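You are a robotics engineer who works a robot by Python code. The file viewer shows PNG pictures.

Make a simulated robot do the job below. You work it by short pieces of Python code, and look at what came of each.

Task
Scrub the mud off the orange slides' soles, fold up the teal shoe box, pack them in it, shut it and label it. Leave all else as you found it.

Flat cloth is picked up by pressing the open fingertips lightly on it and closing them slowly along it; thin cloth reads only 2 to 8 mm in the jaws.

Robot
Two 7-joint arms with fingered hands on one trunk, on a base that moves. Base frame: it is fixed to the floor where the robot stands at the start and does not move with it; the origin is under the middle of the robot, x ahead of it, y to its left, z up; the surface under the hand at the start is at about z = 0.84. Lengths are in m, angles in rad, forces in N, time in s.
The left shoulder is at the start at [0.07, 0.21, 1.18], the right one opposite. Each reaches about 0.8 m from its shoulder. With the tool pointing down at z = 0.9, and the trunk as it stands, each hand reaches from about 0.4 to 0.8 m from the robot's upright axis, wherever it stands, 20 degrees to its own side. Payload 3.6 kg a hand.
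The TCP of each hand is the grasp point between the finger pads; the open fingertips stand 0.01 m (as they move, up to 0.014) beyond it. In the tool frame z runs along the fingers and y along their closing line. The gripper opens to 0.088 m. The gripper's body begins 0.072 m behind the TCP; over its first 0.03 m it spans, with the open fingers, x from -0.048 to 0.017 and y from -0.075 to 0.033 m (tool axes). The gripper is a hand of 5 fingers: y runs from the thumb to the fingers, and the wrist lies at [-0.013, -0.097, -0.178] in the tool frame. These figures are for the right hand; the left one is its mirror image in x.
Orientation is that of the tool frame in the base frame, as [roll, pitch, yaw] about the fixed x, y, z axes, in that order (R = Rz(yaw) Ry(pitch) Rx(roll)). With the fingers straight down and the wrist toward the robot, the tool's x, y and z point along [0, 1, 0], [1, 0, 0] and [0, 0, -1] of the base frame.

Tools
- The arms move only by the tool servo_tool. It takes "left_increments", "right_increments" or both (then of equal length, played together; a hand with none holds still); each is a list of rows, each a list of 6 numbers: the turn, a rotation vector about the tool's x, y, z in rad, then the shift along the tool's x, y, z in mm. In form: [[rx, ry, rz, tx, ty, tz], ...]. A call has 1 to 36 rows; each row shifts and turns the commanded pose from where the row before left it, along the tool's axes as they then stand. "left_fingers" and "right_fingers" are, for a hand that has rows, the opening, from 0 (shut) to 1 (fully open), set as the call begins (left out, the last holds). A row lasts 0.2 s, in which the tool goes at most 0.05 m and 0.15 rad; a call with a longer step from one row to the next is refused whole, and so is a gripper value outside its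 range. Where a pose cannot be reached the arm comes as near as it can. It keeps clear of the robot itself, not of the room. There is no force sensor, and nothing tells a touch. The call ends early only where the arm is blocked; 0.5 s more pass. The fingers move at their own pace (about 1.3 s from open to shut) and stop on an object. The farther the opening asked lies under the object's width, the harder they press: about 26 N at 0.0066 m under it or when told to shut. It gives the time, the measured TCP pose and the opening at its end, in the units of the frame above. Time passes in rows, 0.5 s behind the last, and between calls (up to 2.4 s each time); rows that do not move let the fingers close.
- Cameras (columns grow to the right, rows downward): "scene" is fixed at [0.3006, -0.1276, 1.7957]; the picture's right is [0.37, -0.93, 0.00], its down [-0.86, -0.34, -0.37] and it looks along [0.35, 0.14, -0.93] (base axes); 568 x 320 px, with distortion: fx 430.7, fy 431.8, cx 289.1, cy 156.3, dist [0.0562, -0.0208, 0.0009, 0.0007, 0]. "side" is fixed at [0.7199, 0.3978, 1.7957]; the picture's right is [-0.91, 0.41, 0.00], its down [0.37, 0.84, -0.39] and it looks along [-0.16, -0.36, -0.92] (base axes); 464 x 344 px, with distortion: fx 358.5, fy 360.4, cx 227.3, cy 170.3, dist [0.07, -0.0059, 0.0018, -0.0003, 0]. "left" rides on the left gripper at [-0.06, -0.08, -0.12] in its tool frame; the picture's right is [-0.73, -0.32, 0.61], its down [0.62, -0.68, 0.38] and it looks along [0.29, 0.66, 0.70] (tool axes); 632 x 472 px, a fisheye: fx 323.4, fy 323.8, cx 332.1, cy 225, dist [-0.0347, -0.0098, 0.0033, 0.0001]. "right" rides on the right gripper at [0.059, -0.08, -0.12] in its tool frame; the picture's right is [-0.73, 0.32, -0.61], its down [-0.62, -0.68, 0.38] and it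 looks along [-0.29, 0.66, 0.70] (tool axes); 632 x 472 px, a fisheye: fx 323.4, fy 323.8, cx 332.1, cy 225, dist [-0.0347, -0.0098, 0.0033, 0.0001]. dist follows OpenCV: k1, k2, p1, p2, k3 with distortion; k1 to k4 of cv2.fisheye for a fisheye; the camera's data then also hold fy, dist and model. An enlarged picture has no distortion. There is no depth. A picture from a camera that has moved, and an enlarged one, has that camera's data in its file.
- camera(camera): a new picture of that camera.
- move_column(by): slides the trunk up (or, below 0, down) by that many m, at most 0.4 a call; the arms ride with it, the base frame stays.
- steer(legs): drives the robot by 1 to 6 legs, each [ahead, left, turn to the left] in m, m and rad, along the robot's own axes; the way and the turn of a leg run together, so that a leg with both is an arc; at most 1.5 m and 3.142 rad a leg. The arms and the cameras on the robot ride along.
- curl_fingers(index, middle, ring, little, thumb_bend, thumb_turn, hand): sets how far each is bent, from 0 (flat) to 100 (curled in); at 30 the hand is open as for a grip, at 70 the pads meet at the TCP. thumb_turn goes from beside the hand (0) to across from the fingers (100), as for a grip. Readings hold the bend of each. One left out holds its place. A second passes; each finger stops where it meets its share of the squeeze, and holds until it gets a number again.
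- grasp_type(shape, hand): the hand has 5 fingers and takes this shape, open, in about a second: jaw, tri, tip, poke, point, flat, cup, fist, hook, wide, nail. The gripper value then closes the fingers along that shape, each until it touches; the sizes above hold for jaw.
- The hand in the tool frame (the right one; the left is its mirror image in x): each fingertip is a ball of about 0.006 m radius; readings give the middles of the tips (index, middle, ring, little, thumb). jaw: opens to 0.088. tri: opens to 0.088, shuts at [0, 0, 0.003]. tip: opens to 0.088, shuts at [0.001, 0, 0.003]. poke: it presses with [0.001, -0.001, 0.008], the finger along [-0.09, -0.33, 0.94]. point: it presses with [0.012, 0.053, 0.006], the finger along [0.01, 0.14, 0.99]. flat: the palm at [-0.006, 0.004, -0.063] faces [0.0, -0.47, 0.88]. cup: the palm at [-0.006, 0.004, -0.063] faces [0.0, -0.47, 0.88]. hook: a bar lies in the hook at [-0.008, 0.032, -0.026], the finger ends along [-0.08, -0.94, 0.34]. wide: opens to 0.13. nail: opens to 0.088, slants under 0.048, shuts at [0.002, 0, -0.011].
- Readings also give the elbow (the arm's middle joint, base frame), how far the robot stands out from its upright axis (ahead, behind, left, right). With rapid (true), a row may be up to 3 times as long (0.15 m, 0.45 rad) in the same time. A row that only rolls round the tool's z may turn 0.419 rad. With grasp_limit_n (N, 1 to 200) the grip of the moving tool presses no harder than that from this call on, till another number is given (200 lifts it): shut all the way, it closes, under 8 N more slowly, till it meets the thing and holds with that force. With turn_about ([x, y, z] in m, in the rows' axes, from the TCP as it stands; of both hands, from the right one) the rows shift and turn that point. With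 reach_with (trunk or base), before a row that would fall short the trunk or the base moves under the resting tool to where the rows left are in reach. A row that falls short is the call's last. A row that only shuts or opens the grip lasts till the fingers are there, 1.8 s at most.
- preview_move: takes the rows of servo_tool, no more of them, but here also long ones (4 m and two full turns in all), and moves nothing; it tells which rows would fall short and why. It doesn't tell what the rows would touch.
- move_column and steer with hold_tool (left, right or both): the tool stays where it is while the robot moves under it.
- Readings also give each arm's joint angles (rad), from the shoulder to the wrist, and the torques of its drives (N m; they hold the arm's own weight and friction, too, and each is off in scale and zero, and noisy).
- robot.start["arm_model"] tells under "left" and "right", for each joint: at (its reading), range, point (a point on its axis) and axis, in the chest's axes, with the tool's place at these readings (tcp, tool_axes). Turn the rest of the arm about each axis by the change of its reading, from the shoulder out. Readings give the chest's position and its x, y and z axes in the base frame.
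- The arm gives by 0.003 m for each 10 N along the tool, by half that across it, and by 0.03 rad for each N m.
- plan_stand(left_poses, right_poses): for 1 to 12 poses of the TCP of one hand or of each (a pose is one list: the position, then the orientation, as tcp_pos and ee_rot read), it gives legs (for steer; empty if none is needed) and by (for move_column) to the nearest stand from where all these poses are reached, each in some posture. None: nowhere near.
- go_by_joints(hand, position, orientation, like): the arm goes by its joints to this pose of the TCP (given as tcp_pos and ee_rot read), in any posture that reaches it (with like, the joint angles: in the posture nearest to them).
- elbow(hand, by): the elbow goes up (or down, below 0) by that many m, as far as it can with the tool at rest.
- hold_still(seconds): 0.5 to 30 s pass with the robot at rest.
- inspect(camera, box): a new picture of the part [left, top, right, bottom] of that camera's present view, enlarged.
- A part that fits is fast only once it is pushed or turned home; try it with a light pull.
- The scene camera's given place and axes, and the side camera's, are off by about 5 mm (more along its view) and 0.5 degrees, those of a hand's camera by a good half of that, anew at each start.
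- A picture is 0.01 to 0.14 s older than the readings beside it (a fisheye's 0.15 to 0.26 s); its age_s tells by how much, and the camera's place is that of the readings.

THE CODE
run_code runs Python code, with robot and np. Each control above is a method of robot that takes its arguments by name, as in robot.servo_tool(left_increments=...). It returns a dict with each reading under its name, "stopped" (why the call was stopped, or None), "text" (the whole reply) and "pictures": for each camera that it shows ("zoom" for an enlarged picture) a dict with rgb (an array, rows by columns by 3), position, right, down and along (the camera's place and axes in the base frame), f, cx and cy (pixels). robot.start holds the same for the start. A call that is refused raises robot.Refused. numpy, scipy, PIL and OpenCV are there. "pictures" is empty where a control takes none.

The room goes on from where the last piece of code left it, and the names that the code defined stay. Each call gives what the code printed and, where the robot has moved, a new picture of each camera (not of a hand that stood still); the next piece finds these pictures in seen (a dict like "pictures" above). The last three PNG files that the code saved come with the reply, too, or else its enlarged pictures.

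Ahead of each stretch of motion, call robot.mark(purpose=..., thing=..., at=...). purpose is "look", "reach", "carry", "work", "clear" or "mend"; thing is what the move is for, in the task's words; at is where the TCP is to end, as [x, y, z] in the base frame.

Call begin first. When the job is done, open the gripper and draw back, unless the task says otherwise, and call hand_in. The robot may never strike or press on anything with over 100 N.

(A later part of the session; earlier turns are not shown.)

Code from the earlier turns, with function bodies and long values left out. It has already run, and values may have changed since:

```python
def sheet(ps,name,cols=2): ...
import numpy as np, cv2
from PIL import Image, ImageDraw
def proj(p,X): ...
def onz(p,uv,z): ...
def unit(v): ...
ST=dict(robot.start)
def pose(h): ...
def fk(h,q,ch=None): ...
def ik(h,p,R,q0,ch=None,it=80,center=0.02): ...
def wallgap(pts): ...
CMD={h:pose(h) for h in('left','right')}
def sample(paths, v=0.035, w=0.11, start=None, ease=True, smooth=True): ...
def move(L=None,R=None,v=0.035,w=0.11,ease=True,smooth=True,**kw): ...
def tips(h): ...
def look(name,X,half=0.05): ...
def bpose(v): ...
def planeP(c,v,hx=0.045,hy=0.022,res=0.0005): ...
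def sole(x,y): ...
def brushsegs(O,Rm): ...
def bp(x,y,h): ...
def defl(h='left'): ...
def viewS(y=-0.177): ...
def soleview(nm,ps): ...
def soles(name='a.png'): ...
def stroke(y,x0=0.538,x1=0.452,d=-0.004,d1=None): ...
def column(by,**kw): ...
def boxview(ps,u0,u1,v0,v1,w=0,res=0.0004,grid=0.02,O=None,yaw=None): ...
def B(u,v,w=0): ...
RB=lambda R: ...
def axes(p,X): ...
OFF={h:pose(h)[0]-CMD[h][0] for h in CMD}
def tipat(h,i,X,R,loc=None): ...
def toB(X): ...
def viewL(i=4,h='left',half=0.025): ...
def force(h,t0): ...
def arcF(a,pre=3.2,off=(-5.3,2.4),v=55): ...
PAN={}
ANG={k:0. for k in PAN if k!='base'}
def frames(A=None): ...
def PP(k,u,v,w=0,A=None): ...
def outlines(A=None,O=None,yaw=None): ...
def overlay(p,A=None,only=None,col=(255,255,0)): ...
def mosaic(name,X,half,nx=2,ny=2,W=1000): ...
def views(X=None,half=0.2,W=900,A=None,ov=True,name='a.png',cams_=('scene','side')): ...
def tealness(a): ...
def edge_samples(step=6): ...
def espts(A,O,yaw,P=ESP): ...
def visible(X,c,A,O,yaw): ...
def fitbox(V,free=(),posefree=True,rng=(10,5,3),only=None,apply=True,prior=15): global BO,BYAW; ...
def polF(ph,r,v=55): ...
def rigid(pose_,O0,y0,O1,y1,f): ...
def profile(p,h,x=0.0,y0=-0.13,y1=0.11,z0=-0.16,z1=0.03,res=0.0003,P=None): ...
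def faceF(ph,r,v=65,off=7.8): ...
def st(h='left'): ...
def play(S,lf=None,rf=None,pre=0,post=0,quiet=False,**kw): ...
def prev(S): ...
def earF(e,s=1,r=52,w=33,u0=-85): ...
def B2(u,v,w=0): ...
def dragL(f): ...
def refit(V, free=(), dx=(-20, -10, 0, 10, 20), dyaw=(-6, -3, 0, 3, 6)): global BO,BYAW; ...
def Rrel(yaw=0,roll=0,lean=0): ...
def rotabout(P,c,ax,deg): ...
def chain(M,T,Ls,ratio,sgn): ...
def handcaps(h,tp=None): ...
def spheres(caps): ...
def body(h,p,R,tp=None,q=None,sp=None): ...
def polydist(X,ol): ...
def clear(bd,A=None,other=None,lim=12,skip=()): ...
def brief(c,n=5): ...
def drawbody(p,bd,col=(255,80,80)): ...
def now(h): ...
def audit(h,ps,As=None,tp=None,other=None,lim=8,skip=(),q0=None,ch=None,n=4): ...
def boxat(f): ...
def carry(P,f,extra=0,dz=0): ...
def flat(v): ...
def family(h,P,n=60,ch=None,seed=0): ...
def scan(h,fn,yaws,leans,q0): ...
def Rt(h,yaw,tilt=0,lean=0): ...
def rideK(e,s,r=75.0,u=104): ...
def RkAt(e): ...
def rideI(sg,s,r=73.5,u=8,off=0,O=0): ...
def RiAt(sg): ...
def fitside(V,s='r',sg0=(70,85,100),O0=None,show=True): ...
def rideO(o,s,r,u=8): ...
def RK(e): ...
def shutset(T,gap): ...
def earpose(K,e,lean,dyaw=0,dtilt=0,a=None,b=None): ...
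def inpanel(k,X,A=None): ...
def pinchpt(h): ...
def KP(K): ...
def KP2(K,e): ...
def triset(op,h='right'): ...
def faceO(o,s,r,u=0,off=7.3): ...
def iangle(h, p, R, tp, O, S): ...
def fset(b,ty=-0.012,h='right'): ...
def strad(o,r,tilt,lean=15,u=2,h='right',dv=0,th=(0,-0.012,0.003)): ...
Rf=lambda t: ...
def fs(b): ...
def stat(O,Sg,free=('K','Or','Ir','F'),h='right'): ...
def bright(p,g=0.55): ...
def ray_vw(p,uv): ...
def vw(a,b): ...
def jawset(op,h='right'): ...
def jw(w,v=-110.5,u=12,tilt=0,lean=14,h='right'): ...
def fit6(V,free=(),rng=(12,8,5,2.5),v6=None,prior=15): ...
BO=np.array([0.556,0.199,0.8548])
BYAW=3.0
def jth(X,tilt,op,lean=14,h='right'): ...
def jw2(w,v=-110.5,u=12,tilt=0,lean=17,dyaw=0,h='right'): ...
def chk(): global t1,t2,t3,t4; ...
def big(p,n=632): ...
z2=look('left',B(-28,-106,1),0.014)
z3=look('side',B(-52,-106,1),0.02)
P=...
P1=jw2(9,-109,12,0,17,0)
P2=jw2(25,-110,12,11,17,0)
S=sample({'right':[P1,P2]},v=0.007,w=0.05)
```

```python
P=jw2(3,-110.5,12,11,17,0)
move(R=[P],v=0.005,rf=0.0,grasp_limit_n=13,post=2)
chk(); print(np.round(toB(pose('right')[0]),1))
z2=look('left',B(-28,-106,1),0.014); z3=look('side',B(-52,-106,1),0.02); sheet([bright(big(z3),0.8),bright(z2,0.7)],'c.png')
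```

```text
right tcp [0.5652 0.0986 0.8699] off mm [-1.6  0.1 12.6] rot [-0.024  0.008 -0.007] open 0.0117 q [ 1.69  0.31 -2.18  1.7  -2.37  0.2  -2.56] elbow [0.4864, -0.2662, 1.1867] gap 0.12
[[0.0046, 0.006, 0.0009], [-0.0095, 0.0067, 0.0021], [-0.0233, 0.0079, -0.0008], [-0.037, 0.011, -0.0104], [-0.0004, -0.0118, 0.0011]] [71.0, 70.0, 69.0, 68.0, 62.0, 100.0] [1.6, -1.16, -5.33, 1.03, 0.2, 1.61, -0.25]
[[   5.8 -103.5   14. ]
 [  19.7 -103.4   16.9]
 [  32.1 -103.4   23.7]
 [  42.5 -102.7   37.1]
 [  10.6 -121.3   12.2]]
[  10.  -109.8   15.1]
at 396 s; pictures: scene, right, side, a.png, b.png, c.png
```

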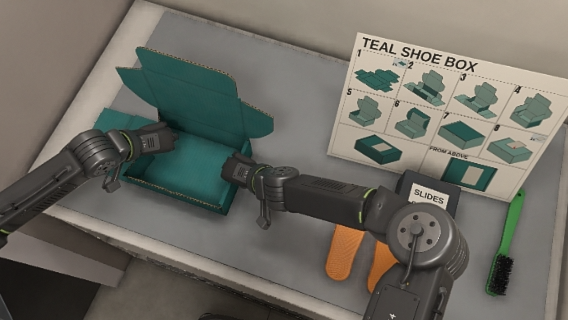

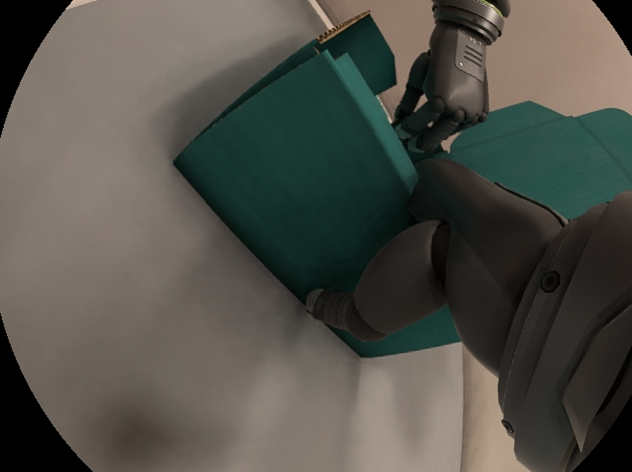

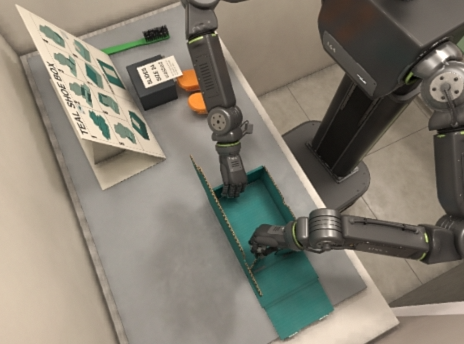

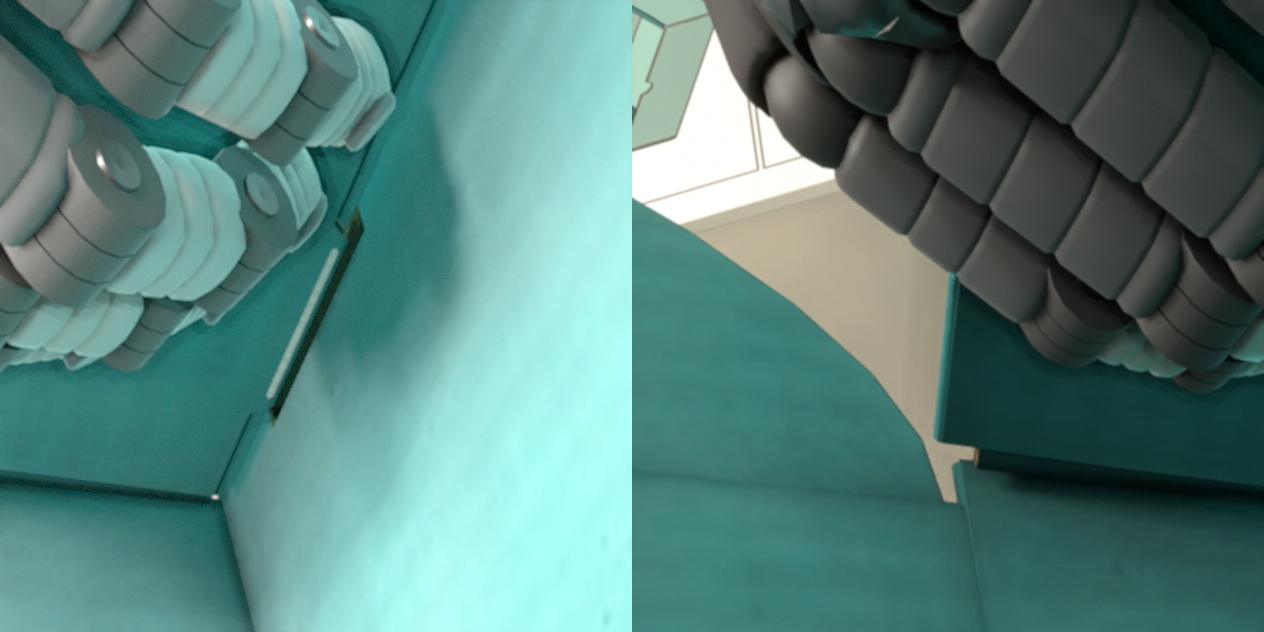

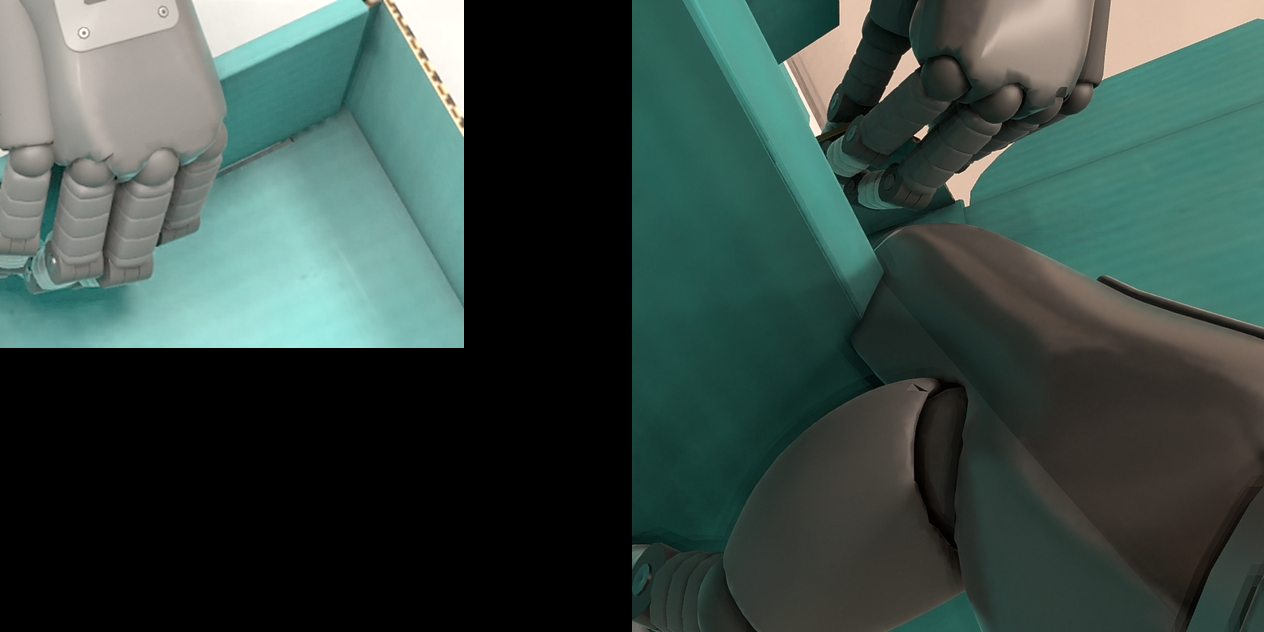

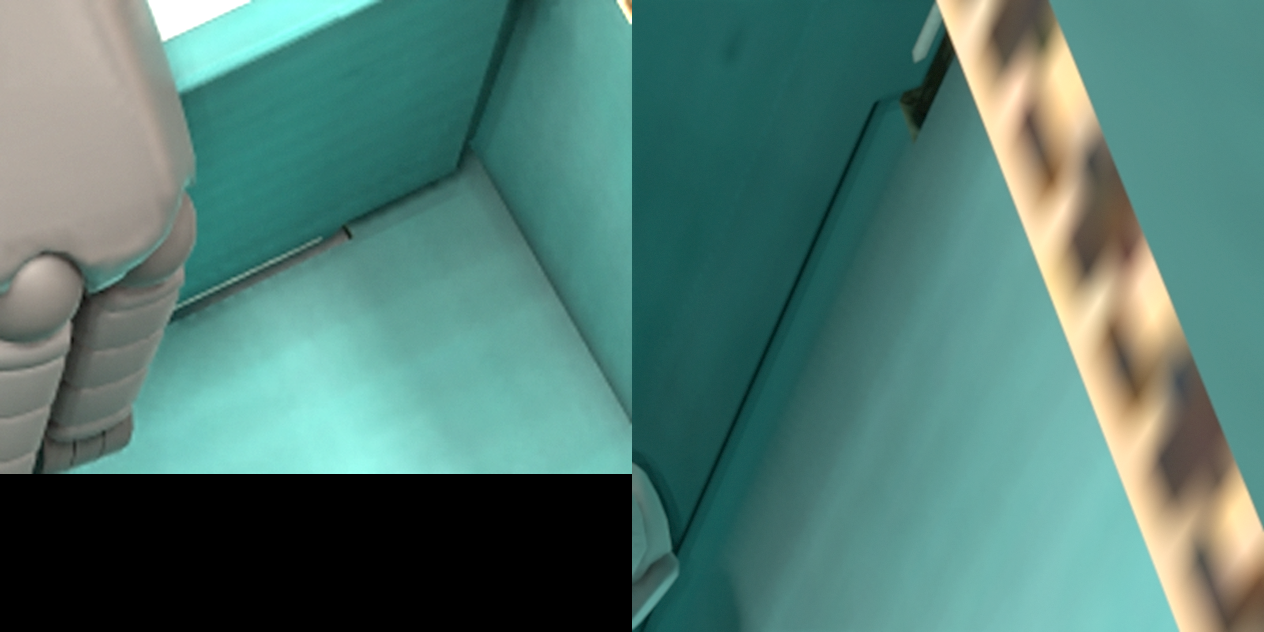

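```python
z=look('left',B(40,-106,1),0.02); zb=bright(z,0.6)
im=zb['rgb']; c1=cv2.resize(im[170:330,280:440],(800,800),interpolation=cv2.INTER_CUBIC); c2=cv2.resize(im[350:510,190:350],(800,800),interpolation=cv2.INTER_CUBIC)
Image.fromarray(np.hstack([c1,c2])).save('a.png'); Image.fromarray(im).save('b.png')
z3=look('side',B(-45,-106,1),0.01); im3=bright(z3,0.8)['rgb']; print(im3.shape); Image.fromarray(cv2.resize(im3[100:250,150:330],(1080,900),interpolation=cv2.INTER_CUBIC)).save('c.png')
```

```text
(348, 464, 3)
at 396 s; pictures: a.png, b.png, c.png
```

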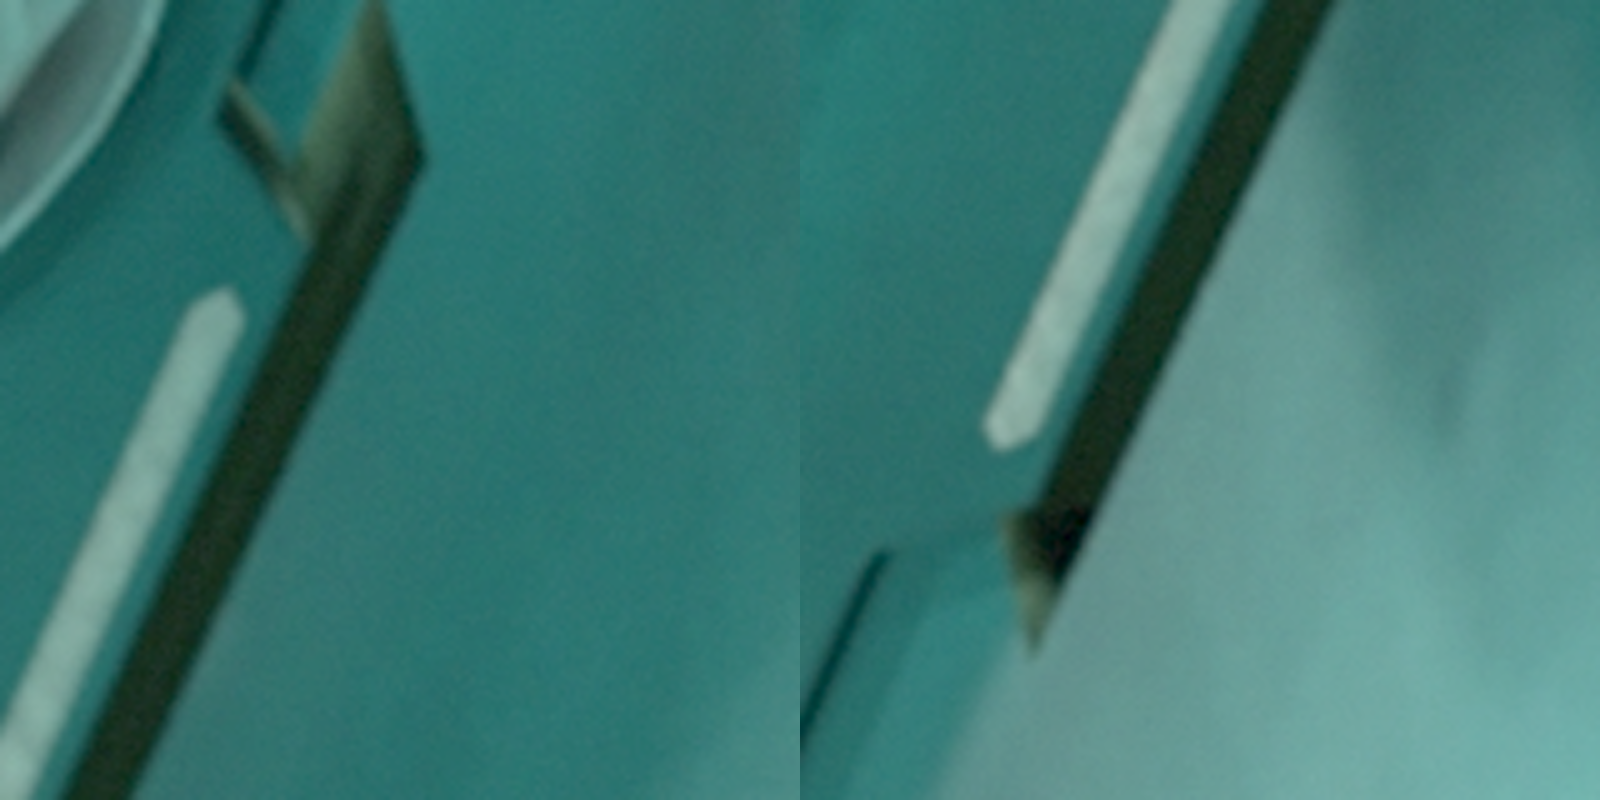

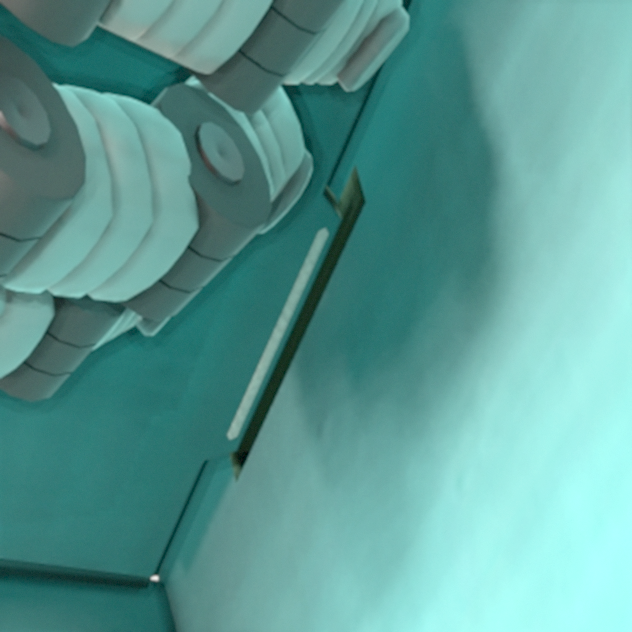

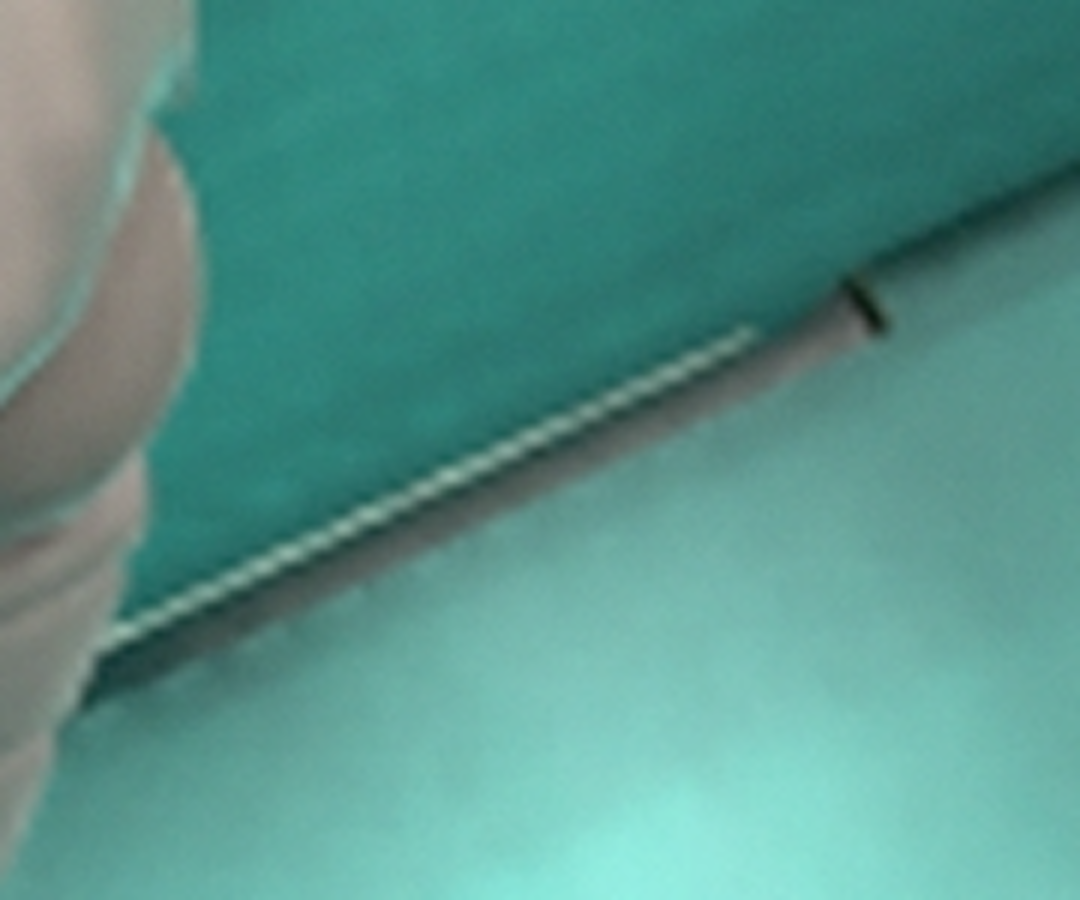

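```python
from scipy.optimize import least_squares
zb_=0.8548+0.0015
P_=lambda uv:onz(z,uv,zb_)
s1,s2,s3=P_((365.4,201.4)),P_((236.4,482.4)),P_((355.4,169))
print('slot',np.round(toB(s1),1),np.round(toB(s2),1),np.round(toB(s3),1))
eu=unit(s2-s1); ev=np.cross([0,0,1.],eu); m=(s1+s2)/2
for nm,a,b in(('tip',(342,219),(236.6,452)),('root',(323.6,192.4),(206,460.4)),('barb',(323,232),(232,435.6))):
    f=lambda x:np.r_[proj(z,m+(-eu*x[0]-ev*x[1]+np.array([0,0,x[2]]))/1e3)-a,proj(z,m+(eu*x[0]-ev*x[1]+np.array([0,0,x[2]]))/1e3)-b]
    s=least_squares(f,[12,1,1]); print(nm,'half len, g, h',np.round(s.x,2),np.round(s.fun,2))
mmpx=np.linalg.norm(z3['position']-B(-45,-106,1))/z3['f']*1e3/6; print(mmpx,'mm/px in c.png'); print(toB(z3['position']))
```

```text
slot [  27.6 -108.4    1.5] [  60.4 -108.1    1.5] [  27.7 -112.5    1.5]
tip half len, g, h [13.54  0.88  0.94] [ 0.06  0.03 -0.07 -0.03]
root half len, g, h [15.43  1.12  3.67] [ 0.24  0.1  -0.26 -0.12]
barb half len, g, h [11.8   0.96  2.16] [ 0.06  0.03 -0.07 -0.03]
0.029201011783785535 mm/px in c.png
[170.7843 182.4056 937.7327]
at 396 s; pictures: none, as the robot has not moved
```

```python
def force(h,tau0):
    q=np.array(ST[h+'_joint angles']); P,R,pts,axs=fk(h,q); c=P-R[:,2]*0.065
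    J=np.cross(axs,c-pts); d=np.array(tau0)-np.array(ST[h+'_joint torques']); W=np.array([1,1,1,1,1.5,1.5,1.5])
    F=np.linalg.lstsq(J*W[:,None],d*W,rcond=None)[0]; return np.round(F,1)
TAU0=[15.84,0.61,5.89,-1.06,-0.16,-0.82,0.01]
print(force('right',TAU0))
P=(CMD['right'][0]+[0,0.001,-0.007],CMD['right'][1])
move(R=[P],v=0.003,post=2)
print(force('right',TAU0)); chk(); print(np.round(toB(pose('right')[0]),1))
```

```text
[ 1.4 -1.9 32.3]
right tcp [0.5661 0.0995 0.8671] off mm [-0.7  0.  16.8] rot [-0.026  0.015 -0.01 ] open 0.0122 q [ 1.68  0.31 -2.19  1.69 -2.37  0.2  -2.55] elbow [0.487, -0.2662, 1.1855] gap 0.11
[ 1.3 -5.  46.1]
[[0.0046, 0.006, 0.0009], [-0.0095, 0.0067, 0.0021], [-0.0233, 0.0079, -0.0008], [-0.037, 0.011, -0.0104], [-0.0027, -0.0126, 0.0006]] [71.0, 70.0, 69.0, 68.0, 62.0, 100.0] [-4.76, -2.09, -9.02, 1.65, 0.1, 2.32, -0.48]
[[   6.8 -102.6   11.2]
 [  20.7 -102.6   14. ]
 [  33.1 -102.6   20.7]
 [  43.6 -101.9   34.1]
 [  13.5 -121.4   10.4]]
[  10.9 -108.9   12.3]
at 398 s; pictures: scene, right, side, a.png, b.png
```

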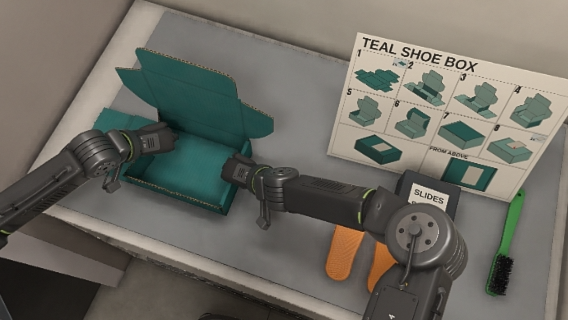

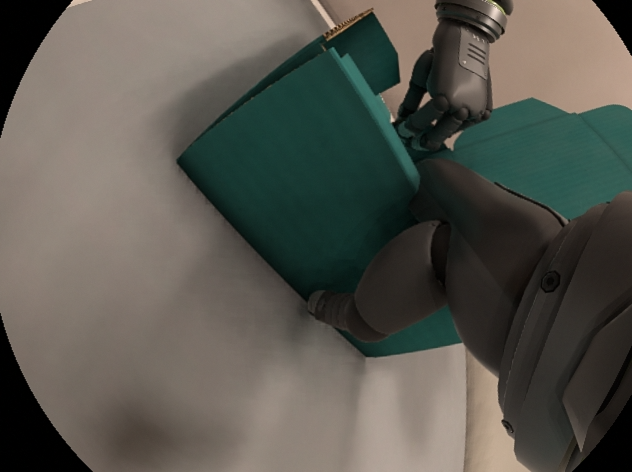

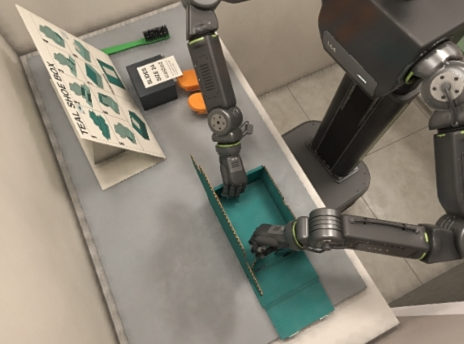

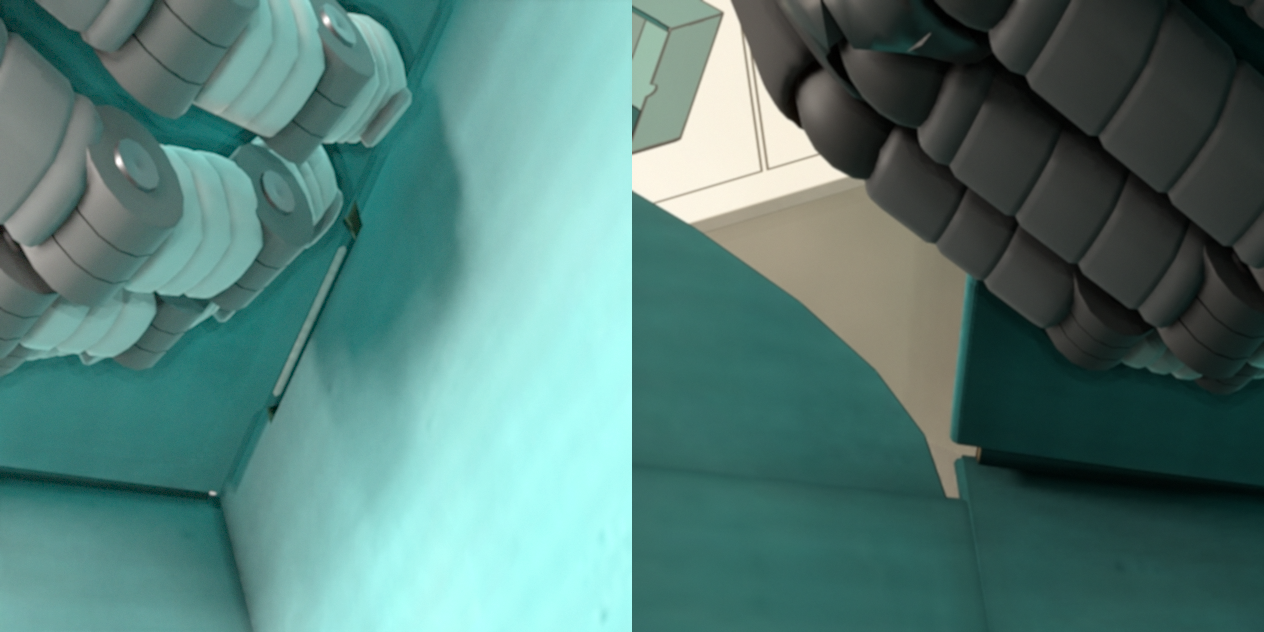

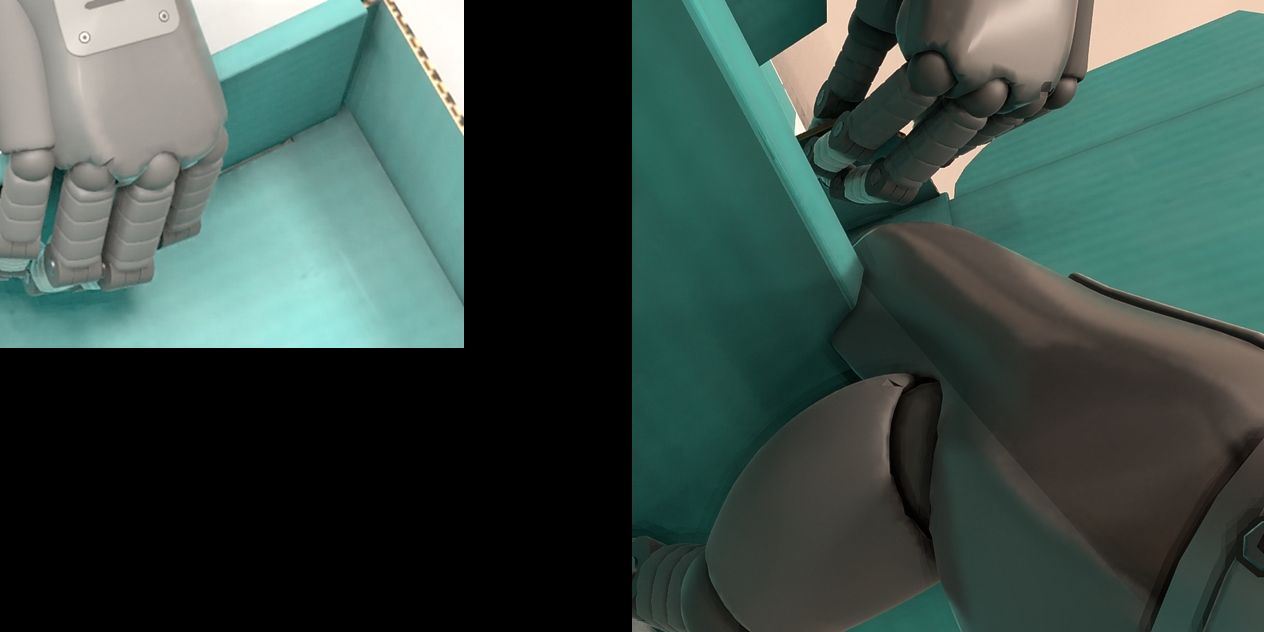

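```python
P=(CMD['right'][0]+[0,0.0005,-0.0055],CMD['right'][1])
move(R=[P],v=0.003,post=2)
print(force('right',TAU0)); chk(); print(np.round(toB(pose('right')[0]),1))
z2=look('left',B(-28,-106,1),0.014); z3=look('side',B(-52,-106,1),0.02); sheet([bright(big(z3),0.8),bright(z2,0.7)],'c.png')
```

```text
right tcp [0.565  0.0992 0.865 ] off mm [-1.8 -0.8 20.2] rot [-0.023  0.019 -0.011] open 0.0121 q [ 1.68  0.3  -2.19  1.69 -2.36  0.19 -2.55] elbow [0.4843, -0.2648, 1.1815] gap 0.11
[ 3.5 -4.1 52.4]
[[0.0046, 0.006, 0.0009], [-0.0095, 0.0067, 0.0021], [-0.0229, 0.0076, -0.0005], [-0.037, 0.011, -0.0104], [-0.0031, -0.0117, 0.0006]] [71.0, 70.0, 70.0, 68.0, 62.0, 100.0] [-7.87, -2.66, -11.59, 2.91, 0.28, 3.01, -0.54]
[[   5.7 -102.9    9.1]
 [  19.6 -102.8   11.9]
 [  31.8 -103.2   18.1]
 [  42.6 -102.3   31.9]
 [  12.8 -120.8    8.5]]
[   9.8 -109.2   10.2]
at 399 s; pictures: scene, side, a.png, b.png, c.png
```

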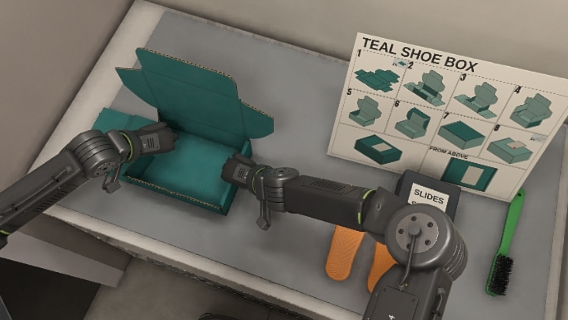

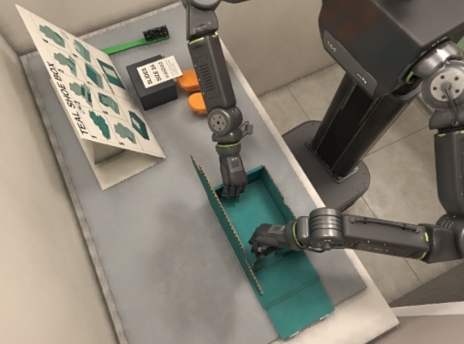

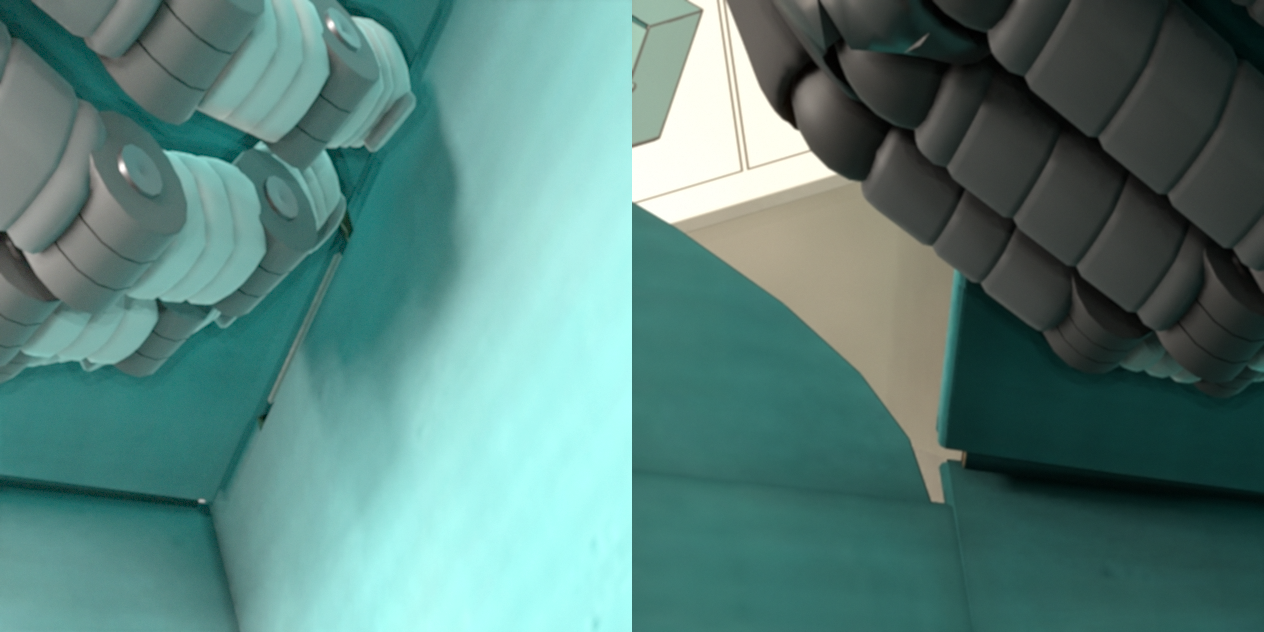

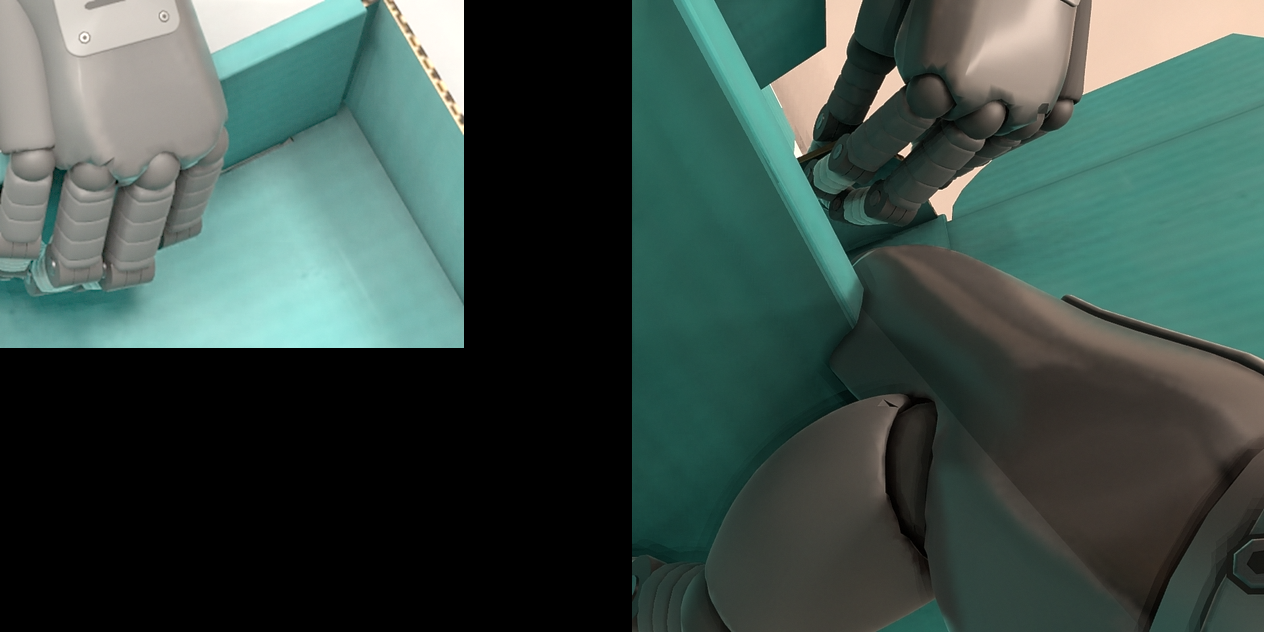

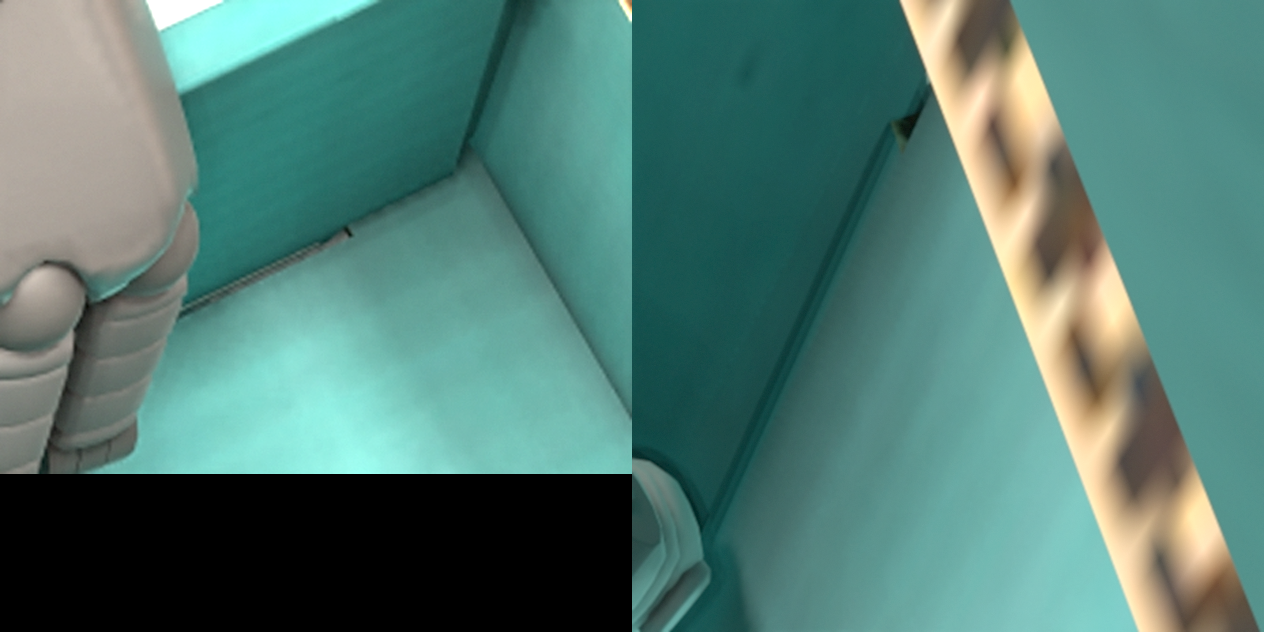

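```python
P=(CMD['right'][0]+[0,0.0005,-0.0035],CMD['right'][1])
move(R=[P],v=0.003,post=1); print(force('right',TAU0))
za=bright(look('left',B(42,-104,3),0.02)); zc=look('left',B(76,-108,75),0.014)
P2=jw2(24,-111,11,11,17,0)
move(R=[P2],v=0.007,rf=0.3)
print(force('right',TAU0)); chk()
sheet([za,zc],'c.png')
```

```text
STOPPED: stopped in row 3 (right hand): the arm was blocked; the commanded pose is now the measured one
['stopped in row 3 (right hand): the arm was blocked; the commanded pose is now the measured one']
right tcp [0.5674 0.099  0.8671] off mm [ 0.6 -1.5 25.8] rot [-0.04   0.027 -0.017] open 0.0114 q [ 1.71  0.29 -2.21  1.7  -2.34  0.2  -2.55] elbow [0.4874, -0.2628, 1.1878] gap 0.12
Traceback (most recent call last):
  File "code215", line 2, in <module>
    move(R=[P],v=0.003,post=1); print(force('right',TAU0))
    ~~~~^^^^^^^^^^^^^^^^^^^^^^
  File "code100", line 17, in play
    raise RuntimeError('stopped')
RuntimeError: stopped
at 400 s; pictures: scene, side
```

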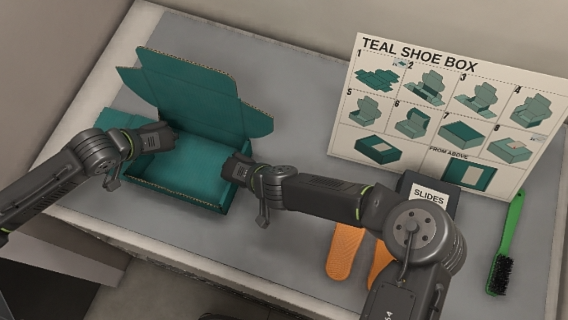

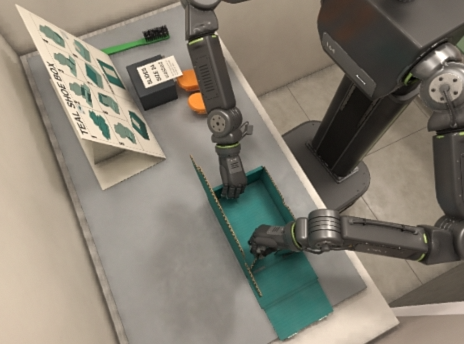

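```python
print(force('right',TAU0)); chk()
za=bright(look('left',B(42,-104,3),0.02)); zc=look('left',B(76,-108,75),0.014); sheet([za,zc],'c.png')
```

```text
[-2.3 -2.8  8.2]
[[0.0046, 0.006, 0.0009], [-0.0098, 0.0071, 0.0023], [-0.0234, 0.008, -0.0007], [-0.0362, 0.0096, -0.0102], [-0.0017, -0.012, 0.0012]] [71.0, 70.0, 69.0, 68.0, 63.0, 100.0] [13.22, 0.0, 3.26, -1.69, -0.03, -0.41, -0.02]
[[   8.1 -103.2   11.2]
 [  22.4 -102.8   13.8]
 [  34.7 -103.1   20.3]
 [  44.5 -103.7   33. ]
 [  13.9 -121.3    9.8]]
at 400 s; pictures: a.png, b.png, c.png
```

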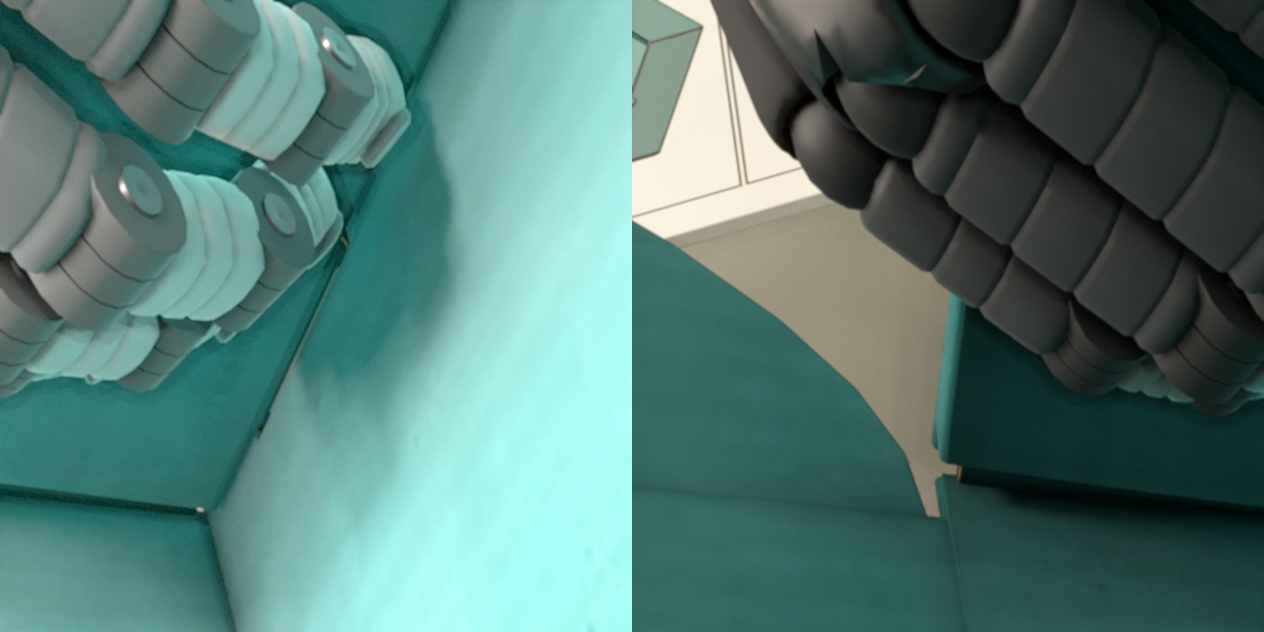

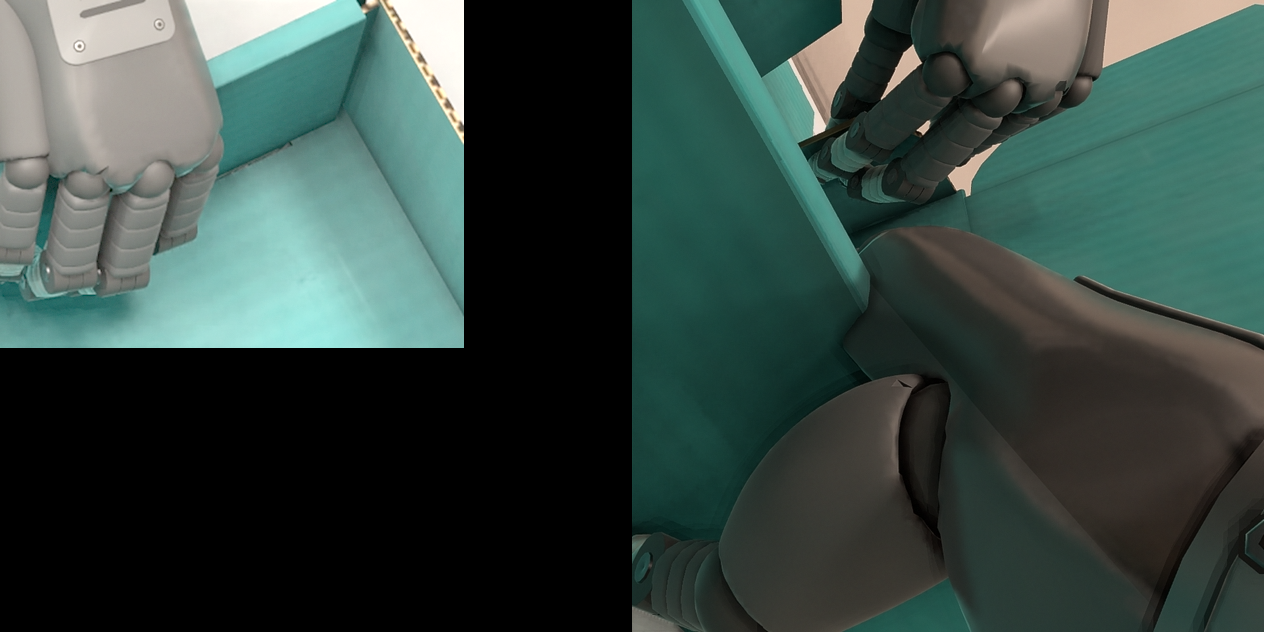

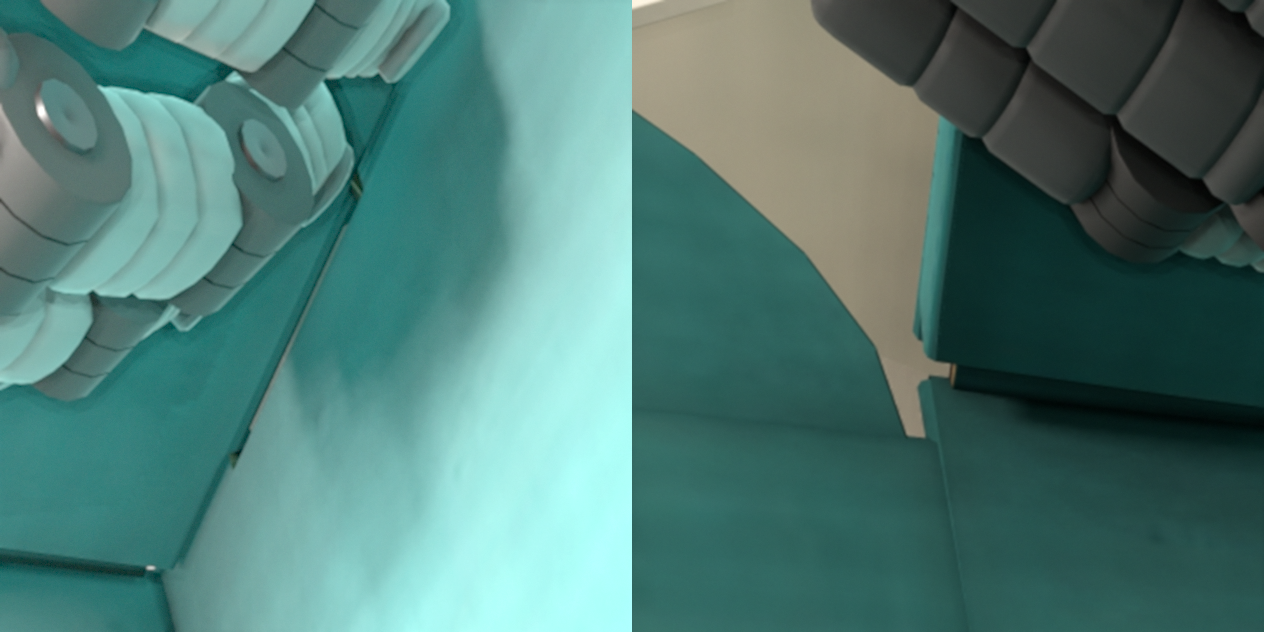

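```python
ANG.update(Or=90,Sr=90,Ir=90,ker=90,fer=90,kel=126)
V=views(B(30,0,60),0.3,W=1000,ov=False)
fitbox(V,free=['K','F','fel'],rng=(6,4,2.5)); print(BO,BYAW)
print(np.round(toB(pose('right')[0]),1), np.round(toB(tips('left')),1))
BO_now,BYAW_now=BO.copy(),BYAW
BO=np.array([0.548,0.095,0.8548]); BYAW=2.0
def jf(v,w,tilt,op,u=12,lean=15,yaw=-90): return tipat('left',0,B(u,v,w),Rt('left',yaw,tilt,lean),jawset(op,'left')[:2].mean(0))
seq=[(262,9,0,-75),(235,45,0,-80),(190,90,4,-85),(128,118,8,-90),(85,112,14,-90),(58,88,16,-90),(72,52,6,-90)]
ps=[jf(v,w,t,0.6,yaw=y) for v,w,t,y in seq]+[jw2(25,110.5,12,11,17,0,'left'),jw2(10,110.5,12,11,17,0,'left')]
q=audit('left',ps,tp=jawset(0.6,'left'),lim=60,skip=[k for k in PAN if k not in('K','D','dfl','F')]+['mat'],n=5); print(np.round(q,2))
for i in (0,3,7):
    qq=ik('left',ps[i][0],ps[i][1],np.array(ST['left_joint angles']))[0]; print(np.round(qq,2),np.round(fk('left',qq)[2][3],3),wallgap(fk('left',qq)[2]))
BO,BYAW=BO_now,BYAW_now
```

```text
fit shift [ 2.03 -1.29  0.31] {'K': (87.5, '0/0'), 'F': (87.7, '29/48'), 'fel': (103.5, '24/33')} inl 342/414
[0.5532 0.2067 0.8548] 2.440171550361132
[   9.6 -108.2   12.3] [[ 26.7  72.   34.7]
 [ 38.1  77.6  44.6]
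 [ 18.1  71.8  98.9]
 [ 22.5  73.9 108.5]
 [ 27.6  83.1  40.9]]
0 [  0. 292.  11.] e0.000 m0.31 [ 1.8 -1.1 -1.5] wrist/leftwall:45.7 fore/leftwall:58.9
1 [  3. 266.  47.] e0.000 m0.27 [ 1.9 -1.1 -1.5] fore/leftwall:58.5
2 [  6. 222.  90.] e0.000 m0.24 [ 2.  -1.2 -1.4] little2/dfl:49 little3/dfl:49.5 little1/dfl:52 ring2/dfl:57.7 ring3/dfl:58.2
3 [  8. 160. 116.] e0.000 m0.26 [ 2.1 -1.2 -1.4] little3/dfl:39.6 little2/dfl:42.8 little1/dfl:47 little3/D:47.7 ring3/dfl:47.9
4 [  8. 117. 106.] e0.000 m0.36 [ 2.1 -1.1 -1.3] little3/D:39.3 little3/dfl:40.7 little2/D:42.5 little2/dfl:44 little1/D:46.7
5 [ 8. 90. 81.] e0.000 m0.42 [ 2.  -1.  -1.3] little3/D:38.2 little2/D:41.5 little1/D:45.7 ring3/D:46.6 palm/D:48.6
6 [  8. 104.  51.] e0.000 m0.41 [ 1.9 -1.  -1.3] little3/K:36.7 little3/D:36.7 little2/D:40 little2/K:41.7 little1/D:44.2
7 [ 11. 110.  25.] e0.000 m0.46 [ 1.9 -1.  -1.4] little3/K:33.9 little2/K:37.5 little2/D:38.5 little3/D:38.8 ring3/K:41.6
8 [ 11. 110.  10.] e0.000 m0.46 [ 1.9 -1.  -1.5] little3/K:33.2 little2/K:36.9 ring3/K:40.9 little1/K:41.7 little1/D:42.3
[ 0.86  0.95 -1.06  1.62  1.92 -0.95 -1.45]
[ 0.81  1.16 -0.93  1.45  1.9  -1.07 -1.49] [0.187 0.459 1.08 ] -0.001642322877390967
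[ 1.19  1.08 -1.18  1.65  2.08 -1.14 -1.37] [0.231 0.453 1.116] 0.01505985451362847
[ 0.82  0.94 -0.96  1.65  1.87 -1.01 -1.4 ] [0.234 0.428 1.042] 0.04049923112378724
at 400 s; pictures: a.png
```

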